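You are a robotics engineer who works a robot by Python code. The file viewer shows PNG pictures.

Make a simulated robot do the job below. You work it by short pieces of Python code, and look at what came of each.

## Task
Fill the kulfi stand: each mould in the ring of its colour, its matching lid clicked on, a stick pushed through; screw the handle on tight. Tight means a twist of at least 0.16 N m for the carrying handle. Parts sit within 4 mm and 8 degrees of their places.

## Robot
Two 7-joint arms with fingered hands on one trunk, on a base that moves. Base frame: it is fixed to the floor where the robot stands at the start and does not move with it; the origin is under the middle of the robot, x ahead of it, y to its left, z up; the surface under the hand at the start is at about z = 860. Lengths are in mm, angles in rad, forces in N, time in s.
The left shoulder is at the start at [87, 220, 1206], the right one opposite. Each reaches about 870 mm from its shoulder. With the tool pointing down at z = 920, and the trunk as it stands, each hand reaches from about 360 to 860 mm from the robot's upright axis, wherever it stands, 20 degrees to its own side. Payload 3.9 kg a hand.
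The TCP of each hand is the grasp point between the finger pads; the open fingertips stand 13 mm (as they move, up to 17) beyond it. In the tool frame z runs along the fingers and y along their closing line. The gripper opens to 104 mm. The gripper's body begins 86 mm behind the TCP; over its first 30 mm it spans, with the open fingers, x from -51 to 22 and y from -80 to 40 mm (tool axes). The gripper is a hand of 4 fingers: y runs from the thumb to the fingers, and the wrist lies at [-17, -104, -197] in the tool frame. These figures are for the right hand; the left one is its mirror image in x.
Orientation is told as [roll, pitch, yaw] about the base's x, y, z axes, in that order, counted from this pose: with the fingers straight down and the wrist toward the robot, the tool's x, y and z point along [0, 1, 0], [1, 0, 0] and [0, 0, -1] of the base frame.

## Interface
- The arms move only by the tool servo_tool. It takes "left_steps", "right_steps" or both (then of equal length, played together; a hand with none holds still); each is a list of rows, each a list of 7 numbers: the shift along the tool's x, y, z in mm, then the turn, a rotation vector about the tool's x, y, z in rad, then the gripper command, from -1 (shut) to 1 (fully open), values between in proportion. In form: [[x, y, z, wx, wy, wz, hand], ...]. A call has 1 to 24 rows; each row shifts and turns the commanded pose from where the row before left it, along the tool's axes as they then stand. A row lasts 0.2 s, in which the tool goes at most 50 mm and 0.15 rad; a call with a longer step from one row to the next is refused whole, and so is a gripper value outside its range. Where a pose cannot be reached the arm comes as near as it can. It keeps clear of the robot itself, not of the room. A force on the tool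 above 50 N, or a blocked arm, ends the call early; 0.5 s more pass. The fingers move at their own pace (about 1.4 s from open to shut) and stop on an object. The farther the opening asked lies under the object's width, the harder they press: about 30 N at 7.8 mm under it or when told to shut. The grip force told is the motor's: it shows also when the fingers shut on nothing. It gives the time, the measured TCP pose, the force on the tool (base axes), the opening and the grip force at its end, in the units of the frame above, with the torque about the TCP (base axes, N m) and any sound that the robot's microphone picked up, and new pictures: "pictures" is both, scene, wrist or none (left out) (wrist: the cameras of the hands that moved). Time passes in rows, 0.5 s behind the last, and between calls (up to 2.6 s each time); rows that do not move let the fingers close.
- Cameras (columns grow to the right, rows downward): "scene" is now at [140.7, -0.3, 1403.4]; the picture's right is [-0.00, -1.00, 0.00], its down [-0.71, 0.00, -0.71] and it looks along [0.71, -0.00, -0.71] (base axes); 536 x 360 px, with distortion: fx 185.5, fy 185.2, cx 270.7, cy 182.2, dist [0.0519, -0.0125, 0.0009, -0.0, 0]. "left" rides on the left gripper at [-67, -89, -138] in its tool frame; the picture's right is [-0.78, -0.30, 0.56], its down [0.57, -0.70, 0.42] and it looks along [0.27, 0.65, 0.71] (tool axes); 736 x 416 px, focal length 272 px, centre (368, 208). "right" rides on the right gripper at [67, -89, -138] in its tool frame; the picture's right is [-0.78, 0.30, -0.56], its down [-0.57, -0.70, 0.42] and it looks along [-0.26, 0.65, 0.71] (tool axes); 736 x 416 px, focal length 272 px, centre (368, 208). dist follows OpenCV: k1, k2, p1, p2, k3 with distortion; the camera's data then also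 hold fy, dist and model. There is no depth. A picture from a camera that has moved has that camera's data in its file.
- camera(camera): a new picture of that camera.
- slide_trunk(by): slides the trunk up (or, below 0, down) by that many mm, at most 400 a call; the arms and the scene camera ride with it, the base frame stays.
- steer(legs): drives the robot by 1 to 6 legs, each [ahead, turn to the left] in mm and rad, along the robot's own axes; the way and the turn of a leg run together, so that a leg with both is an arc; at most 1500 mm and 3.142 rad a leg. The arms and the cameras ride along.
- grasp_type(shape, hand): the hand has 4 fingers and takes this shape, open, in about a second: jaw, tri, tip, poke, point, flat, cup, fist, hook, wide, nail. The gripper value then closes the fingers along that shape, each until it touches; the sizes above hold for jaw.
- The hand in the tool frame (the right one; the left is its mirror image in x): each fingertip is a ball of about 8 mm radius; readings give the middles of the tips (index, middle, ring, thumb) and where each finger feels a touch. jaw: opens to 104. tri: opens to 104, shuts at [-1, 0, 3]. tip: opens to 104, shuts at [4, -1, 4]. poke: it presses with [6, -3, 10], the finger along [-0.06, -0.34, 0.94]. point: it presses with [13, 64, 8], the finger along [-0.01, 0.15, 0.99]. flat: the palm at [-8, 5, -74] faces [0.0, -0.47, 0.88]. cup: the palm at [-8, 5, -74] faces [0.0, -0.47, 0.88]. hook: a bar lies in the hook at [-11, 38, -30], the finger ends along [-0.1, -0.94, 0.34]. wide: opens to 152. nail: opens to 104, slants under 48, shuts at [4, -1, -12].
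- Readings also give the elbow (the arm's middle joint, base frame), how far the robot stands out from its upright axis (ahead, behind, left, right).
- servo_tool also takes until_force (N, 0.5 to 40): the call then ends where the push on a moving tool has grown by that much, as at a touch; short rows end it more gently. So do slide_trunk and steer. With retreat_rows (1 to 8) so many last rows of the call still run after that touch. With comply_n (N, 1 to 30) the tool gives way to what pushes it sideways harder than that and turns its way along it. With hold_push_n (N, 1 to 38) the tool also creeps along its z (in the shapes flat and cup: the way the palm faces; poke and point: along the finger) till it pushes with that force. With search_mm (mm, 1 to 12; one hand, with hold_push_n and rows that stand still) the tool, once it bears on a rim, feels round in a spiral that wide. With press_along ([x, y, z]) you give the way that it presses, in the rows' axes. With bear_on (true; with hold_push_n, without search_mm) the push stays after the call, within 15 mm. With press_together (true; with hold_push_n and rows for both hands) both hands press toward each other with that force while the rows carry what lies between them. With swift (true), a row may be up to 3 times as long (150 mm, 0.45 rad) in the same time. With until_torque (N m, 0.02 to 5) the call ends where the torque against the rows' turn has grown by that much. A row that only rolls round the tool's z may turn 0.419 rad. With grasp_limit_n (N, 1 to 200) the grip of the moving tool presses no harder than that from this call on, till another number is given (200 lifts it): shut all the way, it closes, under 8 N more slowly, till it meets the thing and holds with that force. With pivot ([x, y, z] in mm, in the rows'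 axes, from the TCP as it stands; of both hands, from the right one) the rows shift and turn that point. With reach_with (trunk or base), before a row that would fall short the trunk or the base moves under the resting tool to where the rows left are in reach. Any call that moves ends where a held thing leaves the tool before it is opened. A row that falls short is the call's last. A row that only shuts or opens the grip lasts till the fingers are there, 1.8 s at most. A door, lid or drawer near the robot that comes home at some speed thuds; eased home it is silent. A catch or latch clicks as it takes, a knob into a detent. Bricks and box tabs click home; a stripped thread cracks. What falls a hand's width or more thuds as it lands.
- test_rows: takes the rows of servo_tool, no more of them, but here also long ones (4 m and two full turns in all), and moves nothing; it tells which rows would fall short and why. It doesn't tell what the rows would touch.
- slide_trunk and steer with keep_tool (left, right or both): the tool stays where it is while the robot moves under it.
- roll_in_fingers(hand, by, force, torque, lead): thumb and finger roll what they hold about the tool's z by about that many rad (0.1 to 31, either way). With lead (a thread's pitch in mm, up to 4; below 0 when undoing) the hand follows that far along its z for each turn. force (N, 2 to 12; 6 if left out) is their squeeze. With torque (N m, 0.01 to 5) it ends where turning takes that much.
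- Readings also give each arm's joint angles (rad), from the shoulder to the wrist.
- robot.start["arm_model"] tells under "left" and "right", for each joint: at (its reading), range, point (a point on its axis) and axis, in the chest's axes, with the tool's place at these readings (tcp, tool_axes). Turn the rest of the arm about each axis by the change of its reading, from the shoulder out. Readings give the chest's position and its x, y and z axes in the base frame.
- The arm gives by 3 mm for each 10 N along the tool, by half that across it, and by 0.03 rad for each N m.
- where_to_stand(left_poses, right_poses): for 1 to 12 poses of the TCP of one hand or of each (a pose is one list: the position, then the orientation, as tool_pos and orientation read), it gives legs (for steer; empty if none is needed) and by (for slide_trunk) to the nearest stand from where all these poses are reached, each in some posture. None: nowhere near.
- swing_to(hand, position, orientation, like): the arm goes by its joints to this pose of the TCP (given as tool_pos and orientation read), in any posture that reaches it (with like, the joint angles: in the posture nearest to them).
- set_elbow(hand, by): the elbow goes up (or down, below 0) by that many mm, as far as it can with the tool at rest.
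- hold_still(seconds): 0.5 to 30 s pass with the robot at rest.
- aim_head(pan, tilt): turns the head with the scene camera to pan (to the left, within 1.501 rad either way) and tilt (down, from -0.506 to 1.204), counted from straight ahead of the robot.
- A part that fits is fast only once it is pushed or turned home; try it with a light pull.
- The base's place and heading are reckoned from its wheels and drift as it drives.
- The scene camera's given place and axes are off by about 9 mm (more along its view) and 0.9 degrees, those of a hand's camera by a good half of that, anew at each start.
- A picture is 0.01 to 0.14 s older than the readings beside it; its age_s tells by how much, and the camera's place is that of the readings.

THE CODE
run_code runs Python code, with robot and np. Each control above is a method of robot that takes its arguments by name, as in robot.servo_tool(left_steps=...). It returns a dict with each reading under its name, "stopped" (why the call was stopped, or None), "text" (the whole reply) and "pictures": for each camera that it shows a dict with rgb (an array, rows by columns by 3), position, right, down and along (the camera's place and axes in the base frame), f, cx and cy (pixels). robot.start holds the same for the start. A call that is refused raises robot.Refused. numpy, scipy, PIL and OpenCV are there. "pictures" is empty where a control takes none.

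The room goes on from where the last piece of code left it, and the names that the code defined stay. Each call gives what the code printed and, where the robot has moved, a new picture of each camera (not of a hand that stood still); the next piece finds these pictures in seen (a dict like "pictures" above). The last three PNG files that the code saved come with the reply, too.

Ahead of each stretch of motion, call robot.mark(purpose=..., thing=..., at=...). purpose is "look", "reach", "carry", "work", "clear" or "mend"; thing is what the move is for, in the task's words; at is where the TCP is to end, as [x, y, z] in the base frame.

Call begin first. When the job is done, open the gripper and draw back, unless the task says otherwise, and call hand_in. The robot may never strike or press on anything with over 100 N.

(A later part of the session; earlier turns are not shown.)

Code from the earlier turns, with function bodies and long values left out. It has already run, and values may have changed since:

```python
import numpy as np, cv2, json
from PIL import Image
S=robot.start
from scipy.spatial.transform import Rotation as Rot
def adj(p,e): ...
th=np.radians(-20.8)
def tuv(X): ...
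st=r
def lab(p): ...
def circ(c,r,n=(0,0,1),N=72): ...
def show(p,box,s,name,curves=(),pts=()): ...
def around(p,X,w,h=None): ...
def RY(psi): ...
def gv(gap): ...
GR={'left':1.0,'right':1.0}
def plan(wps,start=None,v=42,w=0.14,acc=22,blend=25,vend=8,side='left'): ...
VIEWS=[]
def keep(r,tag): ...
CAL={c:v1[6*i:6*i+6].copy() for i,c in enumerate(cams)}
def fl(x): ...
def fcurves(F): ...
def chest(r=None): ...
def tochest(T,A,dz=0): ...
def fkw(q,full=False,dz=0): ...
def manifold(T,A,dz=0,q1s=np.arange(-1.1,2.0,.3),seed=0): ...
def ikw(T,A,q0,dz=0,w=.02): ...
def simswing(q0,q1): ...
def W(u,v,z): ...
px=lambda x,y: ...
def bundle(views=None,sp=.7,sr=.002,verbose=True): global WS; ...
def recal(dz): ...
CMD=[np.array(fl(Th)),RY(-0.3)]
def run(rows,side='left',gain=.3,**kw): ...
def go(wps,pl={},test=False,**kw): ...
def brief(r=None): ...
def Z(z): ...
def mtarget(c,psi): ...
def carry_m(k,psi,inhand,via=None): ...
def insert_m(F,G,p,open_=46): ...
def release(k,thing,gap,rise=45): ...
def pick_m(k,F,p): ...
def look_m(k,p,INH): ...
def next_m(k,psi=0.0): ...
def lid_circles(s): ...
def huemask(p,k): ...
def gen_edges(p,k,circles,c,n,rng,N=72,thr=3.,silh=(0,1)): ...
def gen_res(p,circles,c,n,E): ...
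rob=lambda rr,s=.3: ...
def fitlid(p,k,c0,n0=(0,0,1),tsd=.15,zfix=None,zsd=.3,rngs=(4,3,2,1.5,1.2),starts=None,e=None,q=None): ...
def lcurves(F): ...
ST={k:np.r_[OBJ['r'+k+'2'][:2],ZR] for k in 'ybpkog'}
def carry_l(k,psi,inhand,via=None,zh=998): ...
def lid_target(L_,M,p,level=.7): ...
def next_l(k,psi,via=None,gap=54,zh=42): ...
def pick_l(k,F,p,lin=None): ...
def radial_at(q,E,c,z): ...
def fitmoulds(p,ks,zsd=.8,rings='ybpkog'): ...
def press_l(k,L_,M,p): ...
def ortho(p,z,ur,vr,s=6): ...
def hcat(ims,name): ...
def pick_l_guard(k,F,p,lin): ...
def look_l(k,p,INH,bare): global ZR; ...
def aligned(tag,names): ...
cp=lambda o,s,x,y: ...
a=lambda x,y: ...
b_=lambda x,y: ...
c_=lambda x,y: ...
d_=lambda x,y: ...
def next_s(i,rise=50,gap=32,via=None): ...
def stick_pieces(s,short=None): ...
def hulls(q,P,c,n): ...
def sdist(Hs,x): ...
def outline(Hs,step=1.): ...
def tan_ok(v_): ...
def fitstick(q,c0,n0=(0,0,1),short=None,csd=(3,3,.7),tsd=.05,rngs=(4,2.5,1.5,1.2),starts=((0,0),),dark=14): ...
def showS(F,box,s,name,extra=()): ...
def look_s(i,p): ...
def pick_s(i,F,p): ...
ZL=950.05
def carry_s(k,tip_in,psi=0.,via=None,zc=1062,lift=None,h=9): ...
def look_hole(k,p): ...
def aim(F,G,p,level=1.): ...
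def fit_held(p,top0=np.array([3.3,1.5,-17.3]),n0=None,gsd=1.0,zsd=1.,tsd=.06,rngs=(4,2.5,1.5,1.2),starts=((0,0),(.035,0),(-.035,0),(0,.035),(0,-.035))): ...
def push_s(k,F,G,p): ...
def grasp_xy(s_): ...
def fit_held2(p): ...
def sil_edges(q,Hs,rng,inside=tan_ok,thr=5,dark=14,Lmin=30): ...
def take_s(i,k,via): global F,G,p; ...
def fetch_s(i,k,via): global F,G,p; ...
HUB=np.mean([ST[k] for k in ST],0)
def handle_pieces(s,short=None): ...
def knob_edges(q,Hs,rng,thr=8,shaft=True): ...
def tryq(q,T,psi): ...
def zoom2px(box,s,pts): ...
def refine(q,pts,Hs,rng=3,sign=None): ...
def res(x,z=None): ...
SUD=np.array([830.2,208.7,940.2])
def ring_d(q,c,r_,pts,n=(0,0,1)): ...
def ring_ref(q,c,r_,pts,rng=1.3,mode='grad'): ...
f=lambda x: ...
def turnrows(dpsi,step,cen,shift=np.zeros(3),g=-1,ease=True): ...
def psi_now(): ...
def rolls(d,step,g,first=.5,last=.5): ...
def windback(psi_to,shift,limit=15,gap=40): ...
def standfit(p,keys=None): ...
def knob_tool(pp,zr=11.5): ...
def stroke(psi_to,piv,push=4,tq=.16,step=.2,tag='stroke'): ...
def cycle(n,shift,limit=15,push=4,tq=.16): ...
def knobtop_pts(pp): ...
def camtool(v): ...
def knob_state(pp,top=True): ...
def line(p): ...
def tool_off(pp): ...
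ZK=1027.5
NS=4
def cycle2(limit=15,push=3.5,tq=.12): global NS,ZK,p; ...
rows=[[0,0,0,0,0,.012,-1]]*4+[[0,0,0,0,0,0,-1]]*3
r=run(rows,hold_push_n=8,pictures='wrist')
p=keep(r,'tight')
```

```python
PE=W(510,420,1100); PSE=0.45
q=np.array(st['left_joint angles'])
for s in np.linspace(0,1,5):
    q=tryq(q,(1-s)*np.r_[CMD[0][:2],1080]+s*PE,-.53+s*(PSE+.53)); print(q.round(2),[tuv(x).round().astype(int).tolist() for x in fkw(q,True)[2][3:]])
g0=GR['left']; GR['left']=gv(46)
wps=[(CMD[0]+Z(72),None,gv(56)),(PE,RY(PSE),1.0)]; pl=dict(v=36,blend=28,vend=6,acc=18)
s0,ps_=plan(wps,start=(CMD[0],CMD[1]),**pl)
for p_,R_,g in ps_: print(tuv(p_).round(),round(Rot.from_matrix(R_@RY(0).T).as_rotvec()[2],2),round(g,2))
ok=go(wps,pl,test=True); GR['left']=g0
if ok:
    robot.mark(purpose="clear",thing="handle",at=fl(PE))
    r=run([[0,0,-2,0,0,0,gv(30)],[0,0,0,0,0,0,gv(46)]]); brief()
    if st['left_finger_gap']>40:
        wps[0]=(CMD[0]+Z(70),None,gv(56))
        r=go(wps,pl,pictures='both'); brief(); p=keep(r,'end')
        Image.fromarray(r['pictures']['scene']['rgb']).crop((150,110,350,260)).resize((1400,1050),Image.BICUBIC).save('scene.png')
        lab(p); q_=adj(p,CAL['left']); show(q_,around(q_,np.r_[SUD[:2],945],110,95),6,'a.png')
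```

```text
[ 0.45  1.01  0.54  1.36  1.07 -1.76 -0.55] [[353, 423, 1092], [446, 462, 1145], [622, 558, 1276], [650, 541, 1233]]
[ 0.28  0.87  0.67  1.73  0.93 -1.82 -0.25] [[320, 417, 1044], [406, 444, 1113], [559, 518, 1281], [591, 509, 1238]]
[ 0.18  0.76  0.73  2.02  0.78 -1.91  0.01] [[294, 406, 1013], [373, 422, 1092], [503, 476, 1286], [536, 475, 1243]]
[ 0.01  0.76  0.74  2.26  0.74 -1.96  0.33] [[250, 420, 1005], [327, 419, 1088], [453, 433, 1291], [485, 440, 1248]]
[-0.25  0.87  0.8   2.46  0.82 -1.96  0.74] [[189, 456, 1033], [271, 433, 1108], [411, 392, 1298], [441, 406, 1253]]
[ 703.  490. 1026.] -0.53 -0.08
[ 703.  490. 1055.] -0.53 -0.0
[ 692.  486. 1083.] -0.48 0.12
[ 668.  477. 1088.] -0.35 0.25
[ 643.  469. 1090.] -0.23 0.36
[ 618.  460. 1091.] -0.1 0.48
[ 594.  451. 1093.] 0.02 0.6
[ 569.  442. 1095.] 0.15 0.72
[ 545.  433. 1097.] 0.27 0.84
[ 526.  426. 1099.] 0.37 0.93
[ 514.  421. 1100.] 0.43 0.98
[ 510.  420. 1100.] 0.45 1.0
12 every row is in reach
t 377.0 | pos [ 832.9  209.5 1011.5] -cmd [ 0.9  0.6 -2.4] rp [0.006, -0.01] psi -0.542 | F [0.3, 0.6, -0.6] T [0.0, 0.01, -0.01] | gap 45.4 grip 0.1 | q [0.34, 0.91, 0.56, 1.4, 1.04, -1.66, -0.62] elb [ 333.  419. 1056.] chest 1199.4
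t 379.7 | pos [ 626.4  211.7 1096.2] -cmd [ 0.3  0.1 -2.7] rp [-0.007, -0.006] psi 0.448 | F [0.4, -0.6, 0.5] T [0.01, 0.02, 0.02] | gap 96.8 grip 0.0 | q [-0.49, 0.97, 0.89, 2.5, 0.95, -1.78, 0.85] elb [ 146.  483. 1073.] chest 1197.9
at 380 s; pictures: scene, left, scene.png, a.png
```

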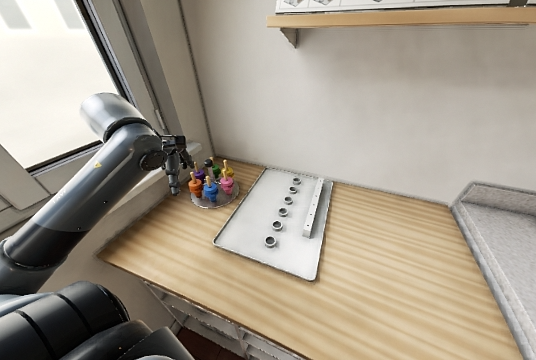

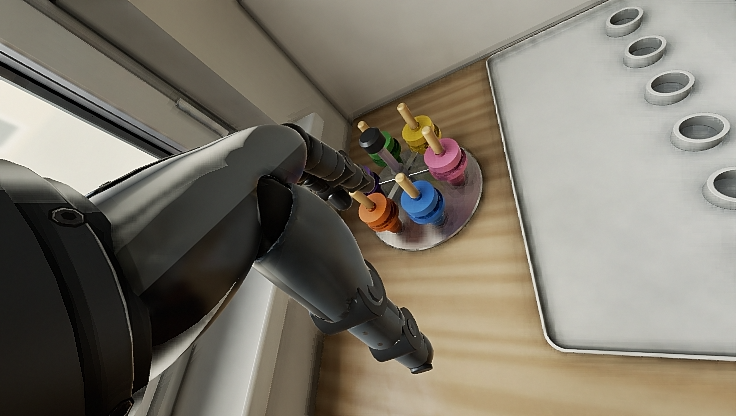

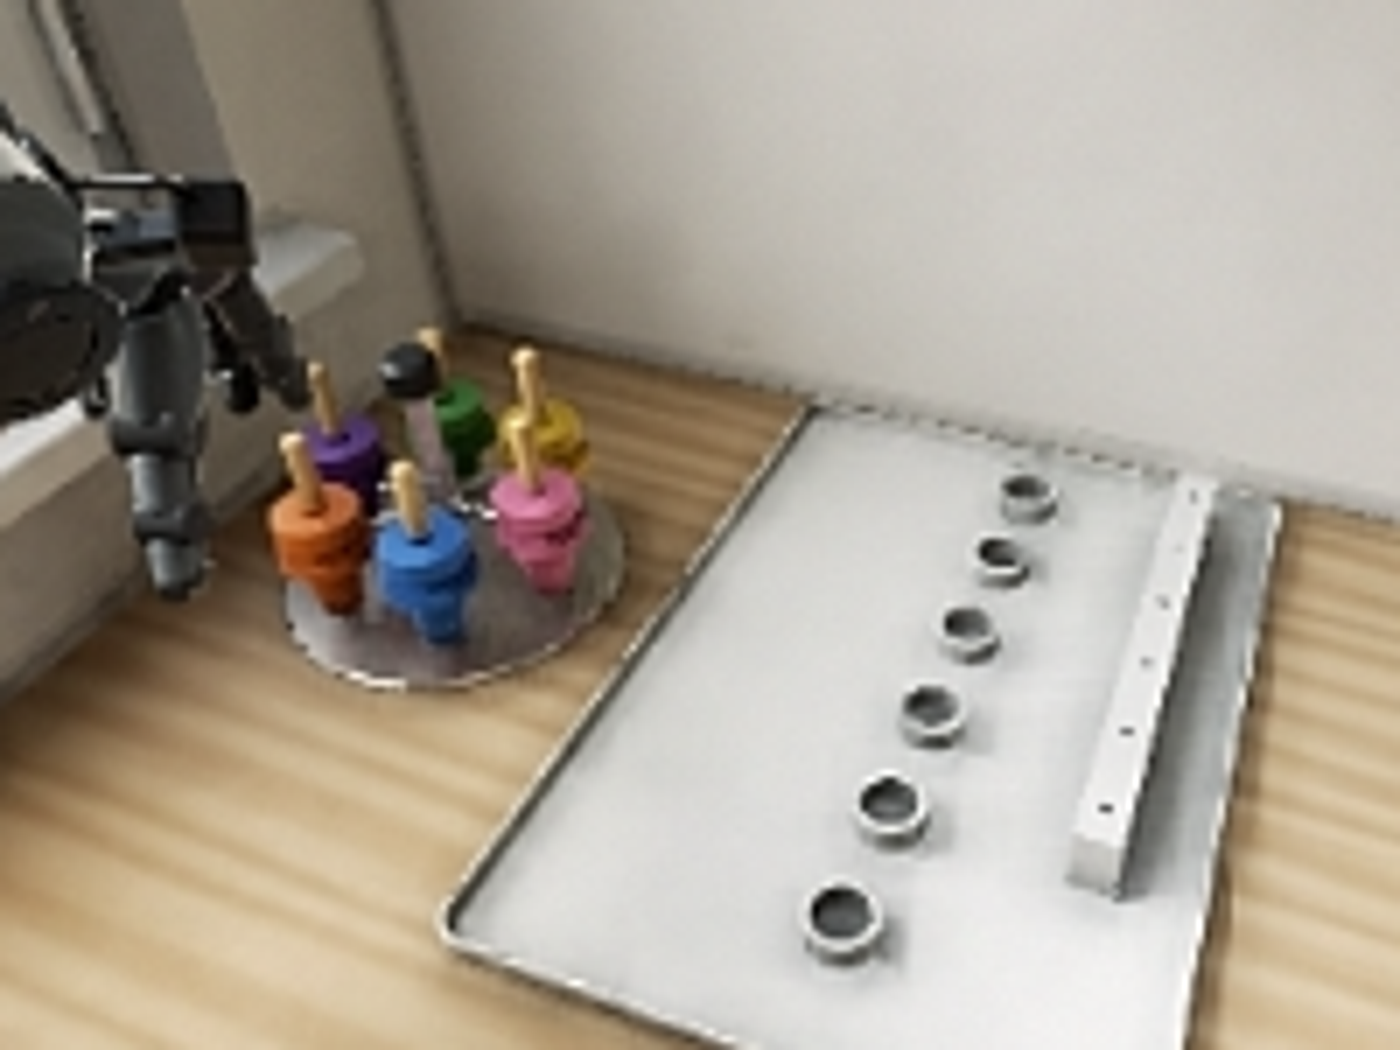

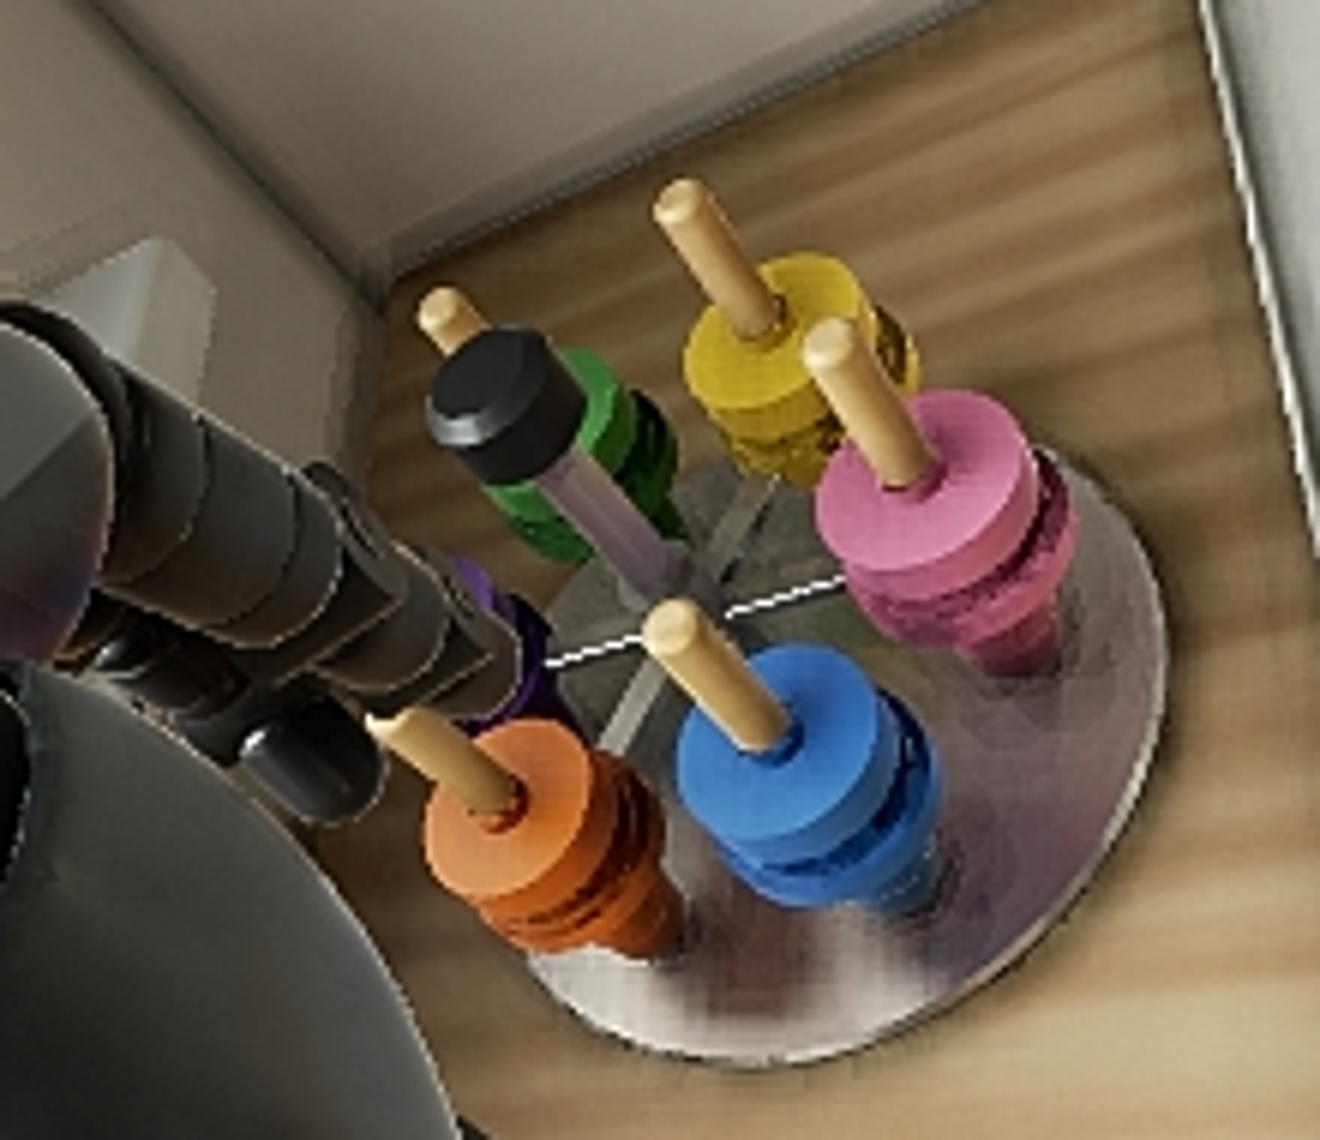

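```python
ims=[]
for pp in (VIEWS[-1],[v for v in VIEWS if v['tag']=='stroke 10'][0]):
    lab(pp); qq=adj(pp,CAL['left'])
    cs=[circ(np.r_[ST[k][:2],997.3],5.5,N=24)[0] for k in 'ybpkog']+[circ(np.r_[ST[k][:2],ZL],22,N=48)[0] for k in 'ybpkog']+[circ(np.r_[HUB[:2],1024.6],12,N=30)[0]]
    ims.append(show(qq,(335,90,495,260) if pp is VIEWS[-1] else (335,150,590,416),5 if pp is VIEWS[-1] else 3,None,cs))
hcat(ims,'a.png')
for k in 'ykbo':
    F=fitlid(VIEWS[-1],k,np.r_[ST[k][:2],ZL],tsd=.08); print(k,(F['c']-np.r_[ST[k][:2],ZL]).round(1),'tilt deg',np.degrees(np.arccos(F['n'][2])).round(1))
```

```text
y [0.9 2.1 0.8] tilt deg 0.5
k [-0.6  1.8  1.3] tilt deg 0.6
b [-0.1  1.2  1.3] tilt deg 1.1
o [-0.4  1.4  1.2] tilt deg 0.3
at 380 s; pictures: a.png
```

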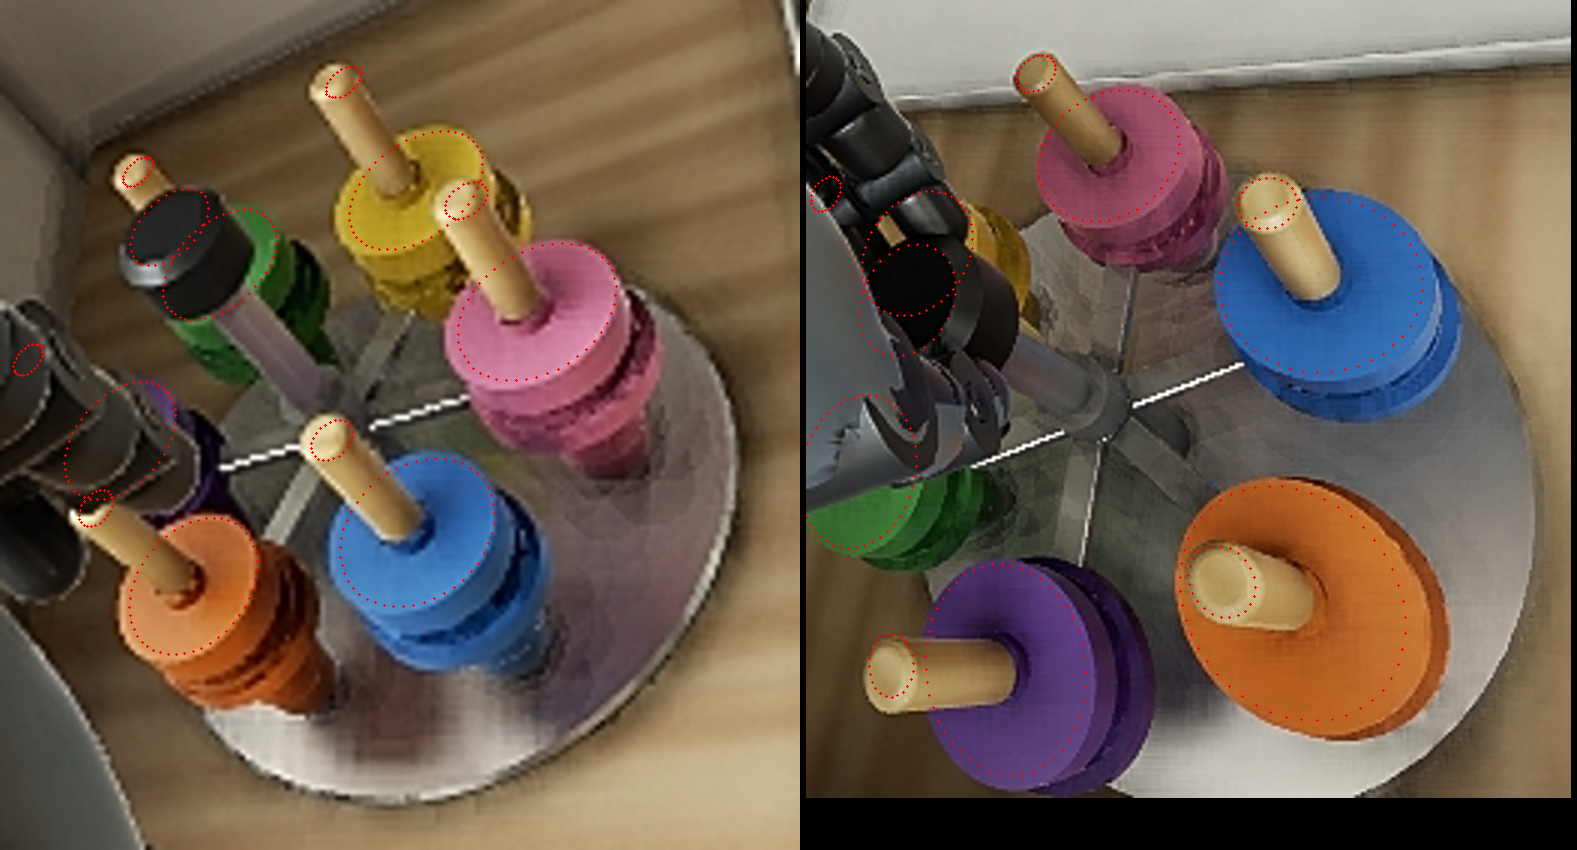

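Request:
hand_in()

```text
Handed in.
```

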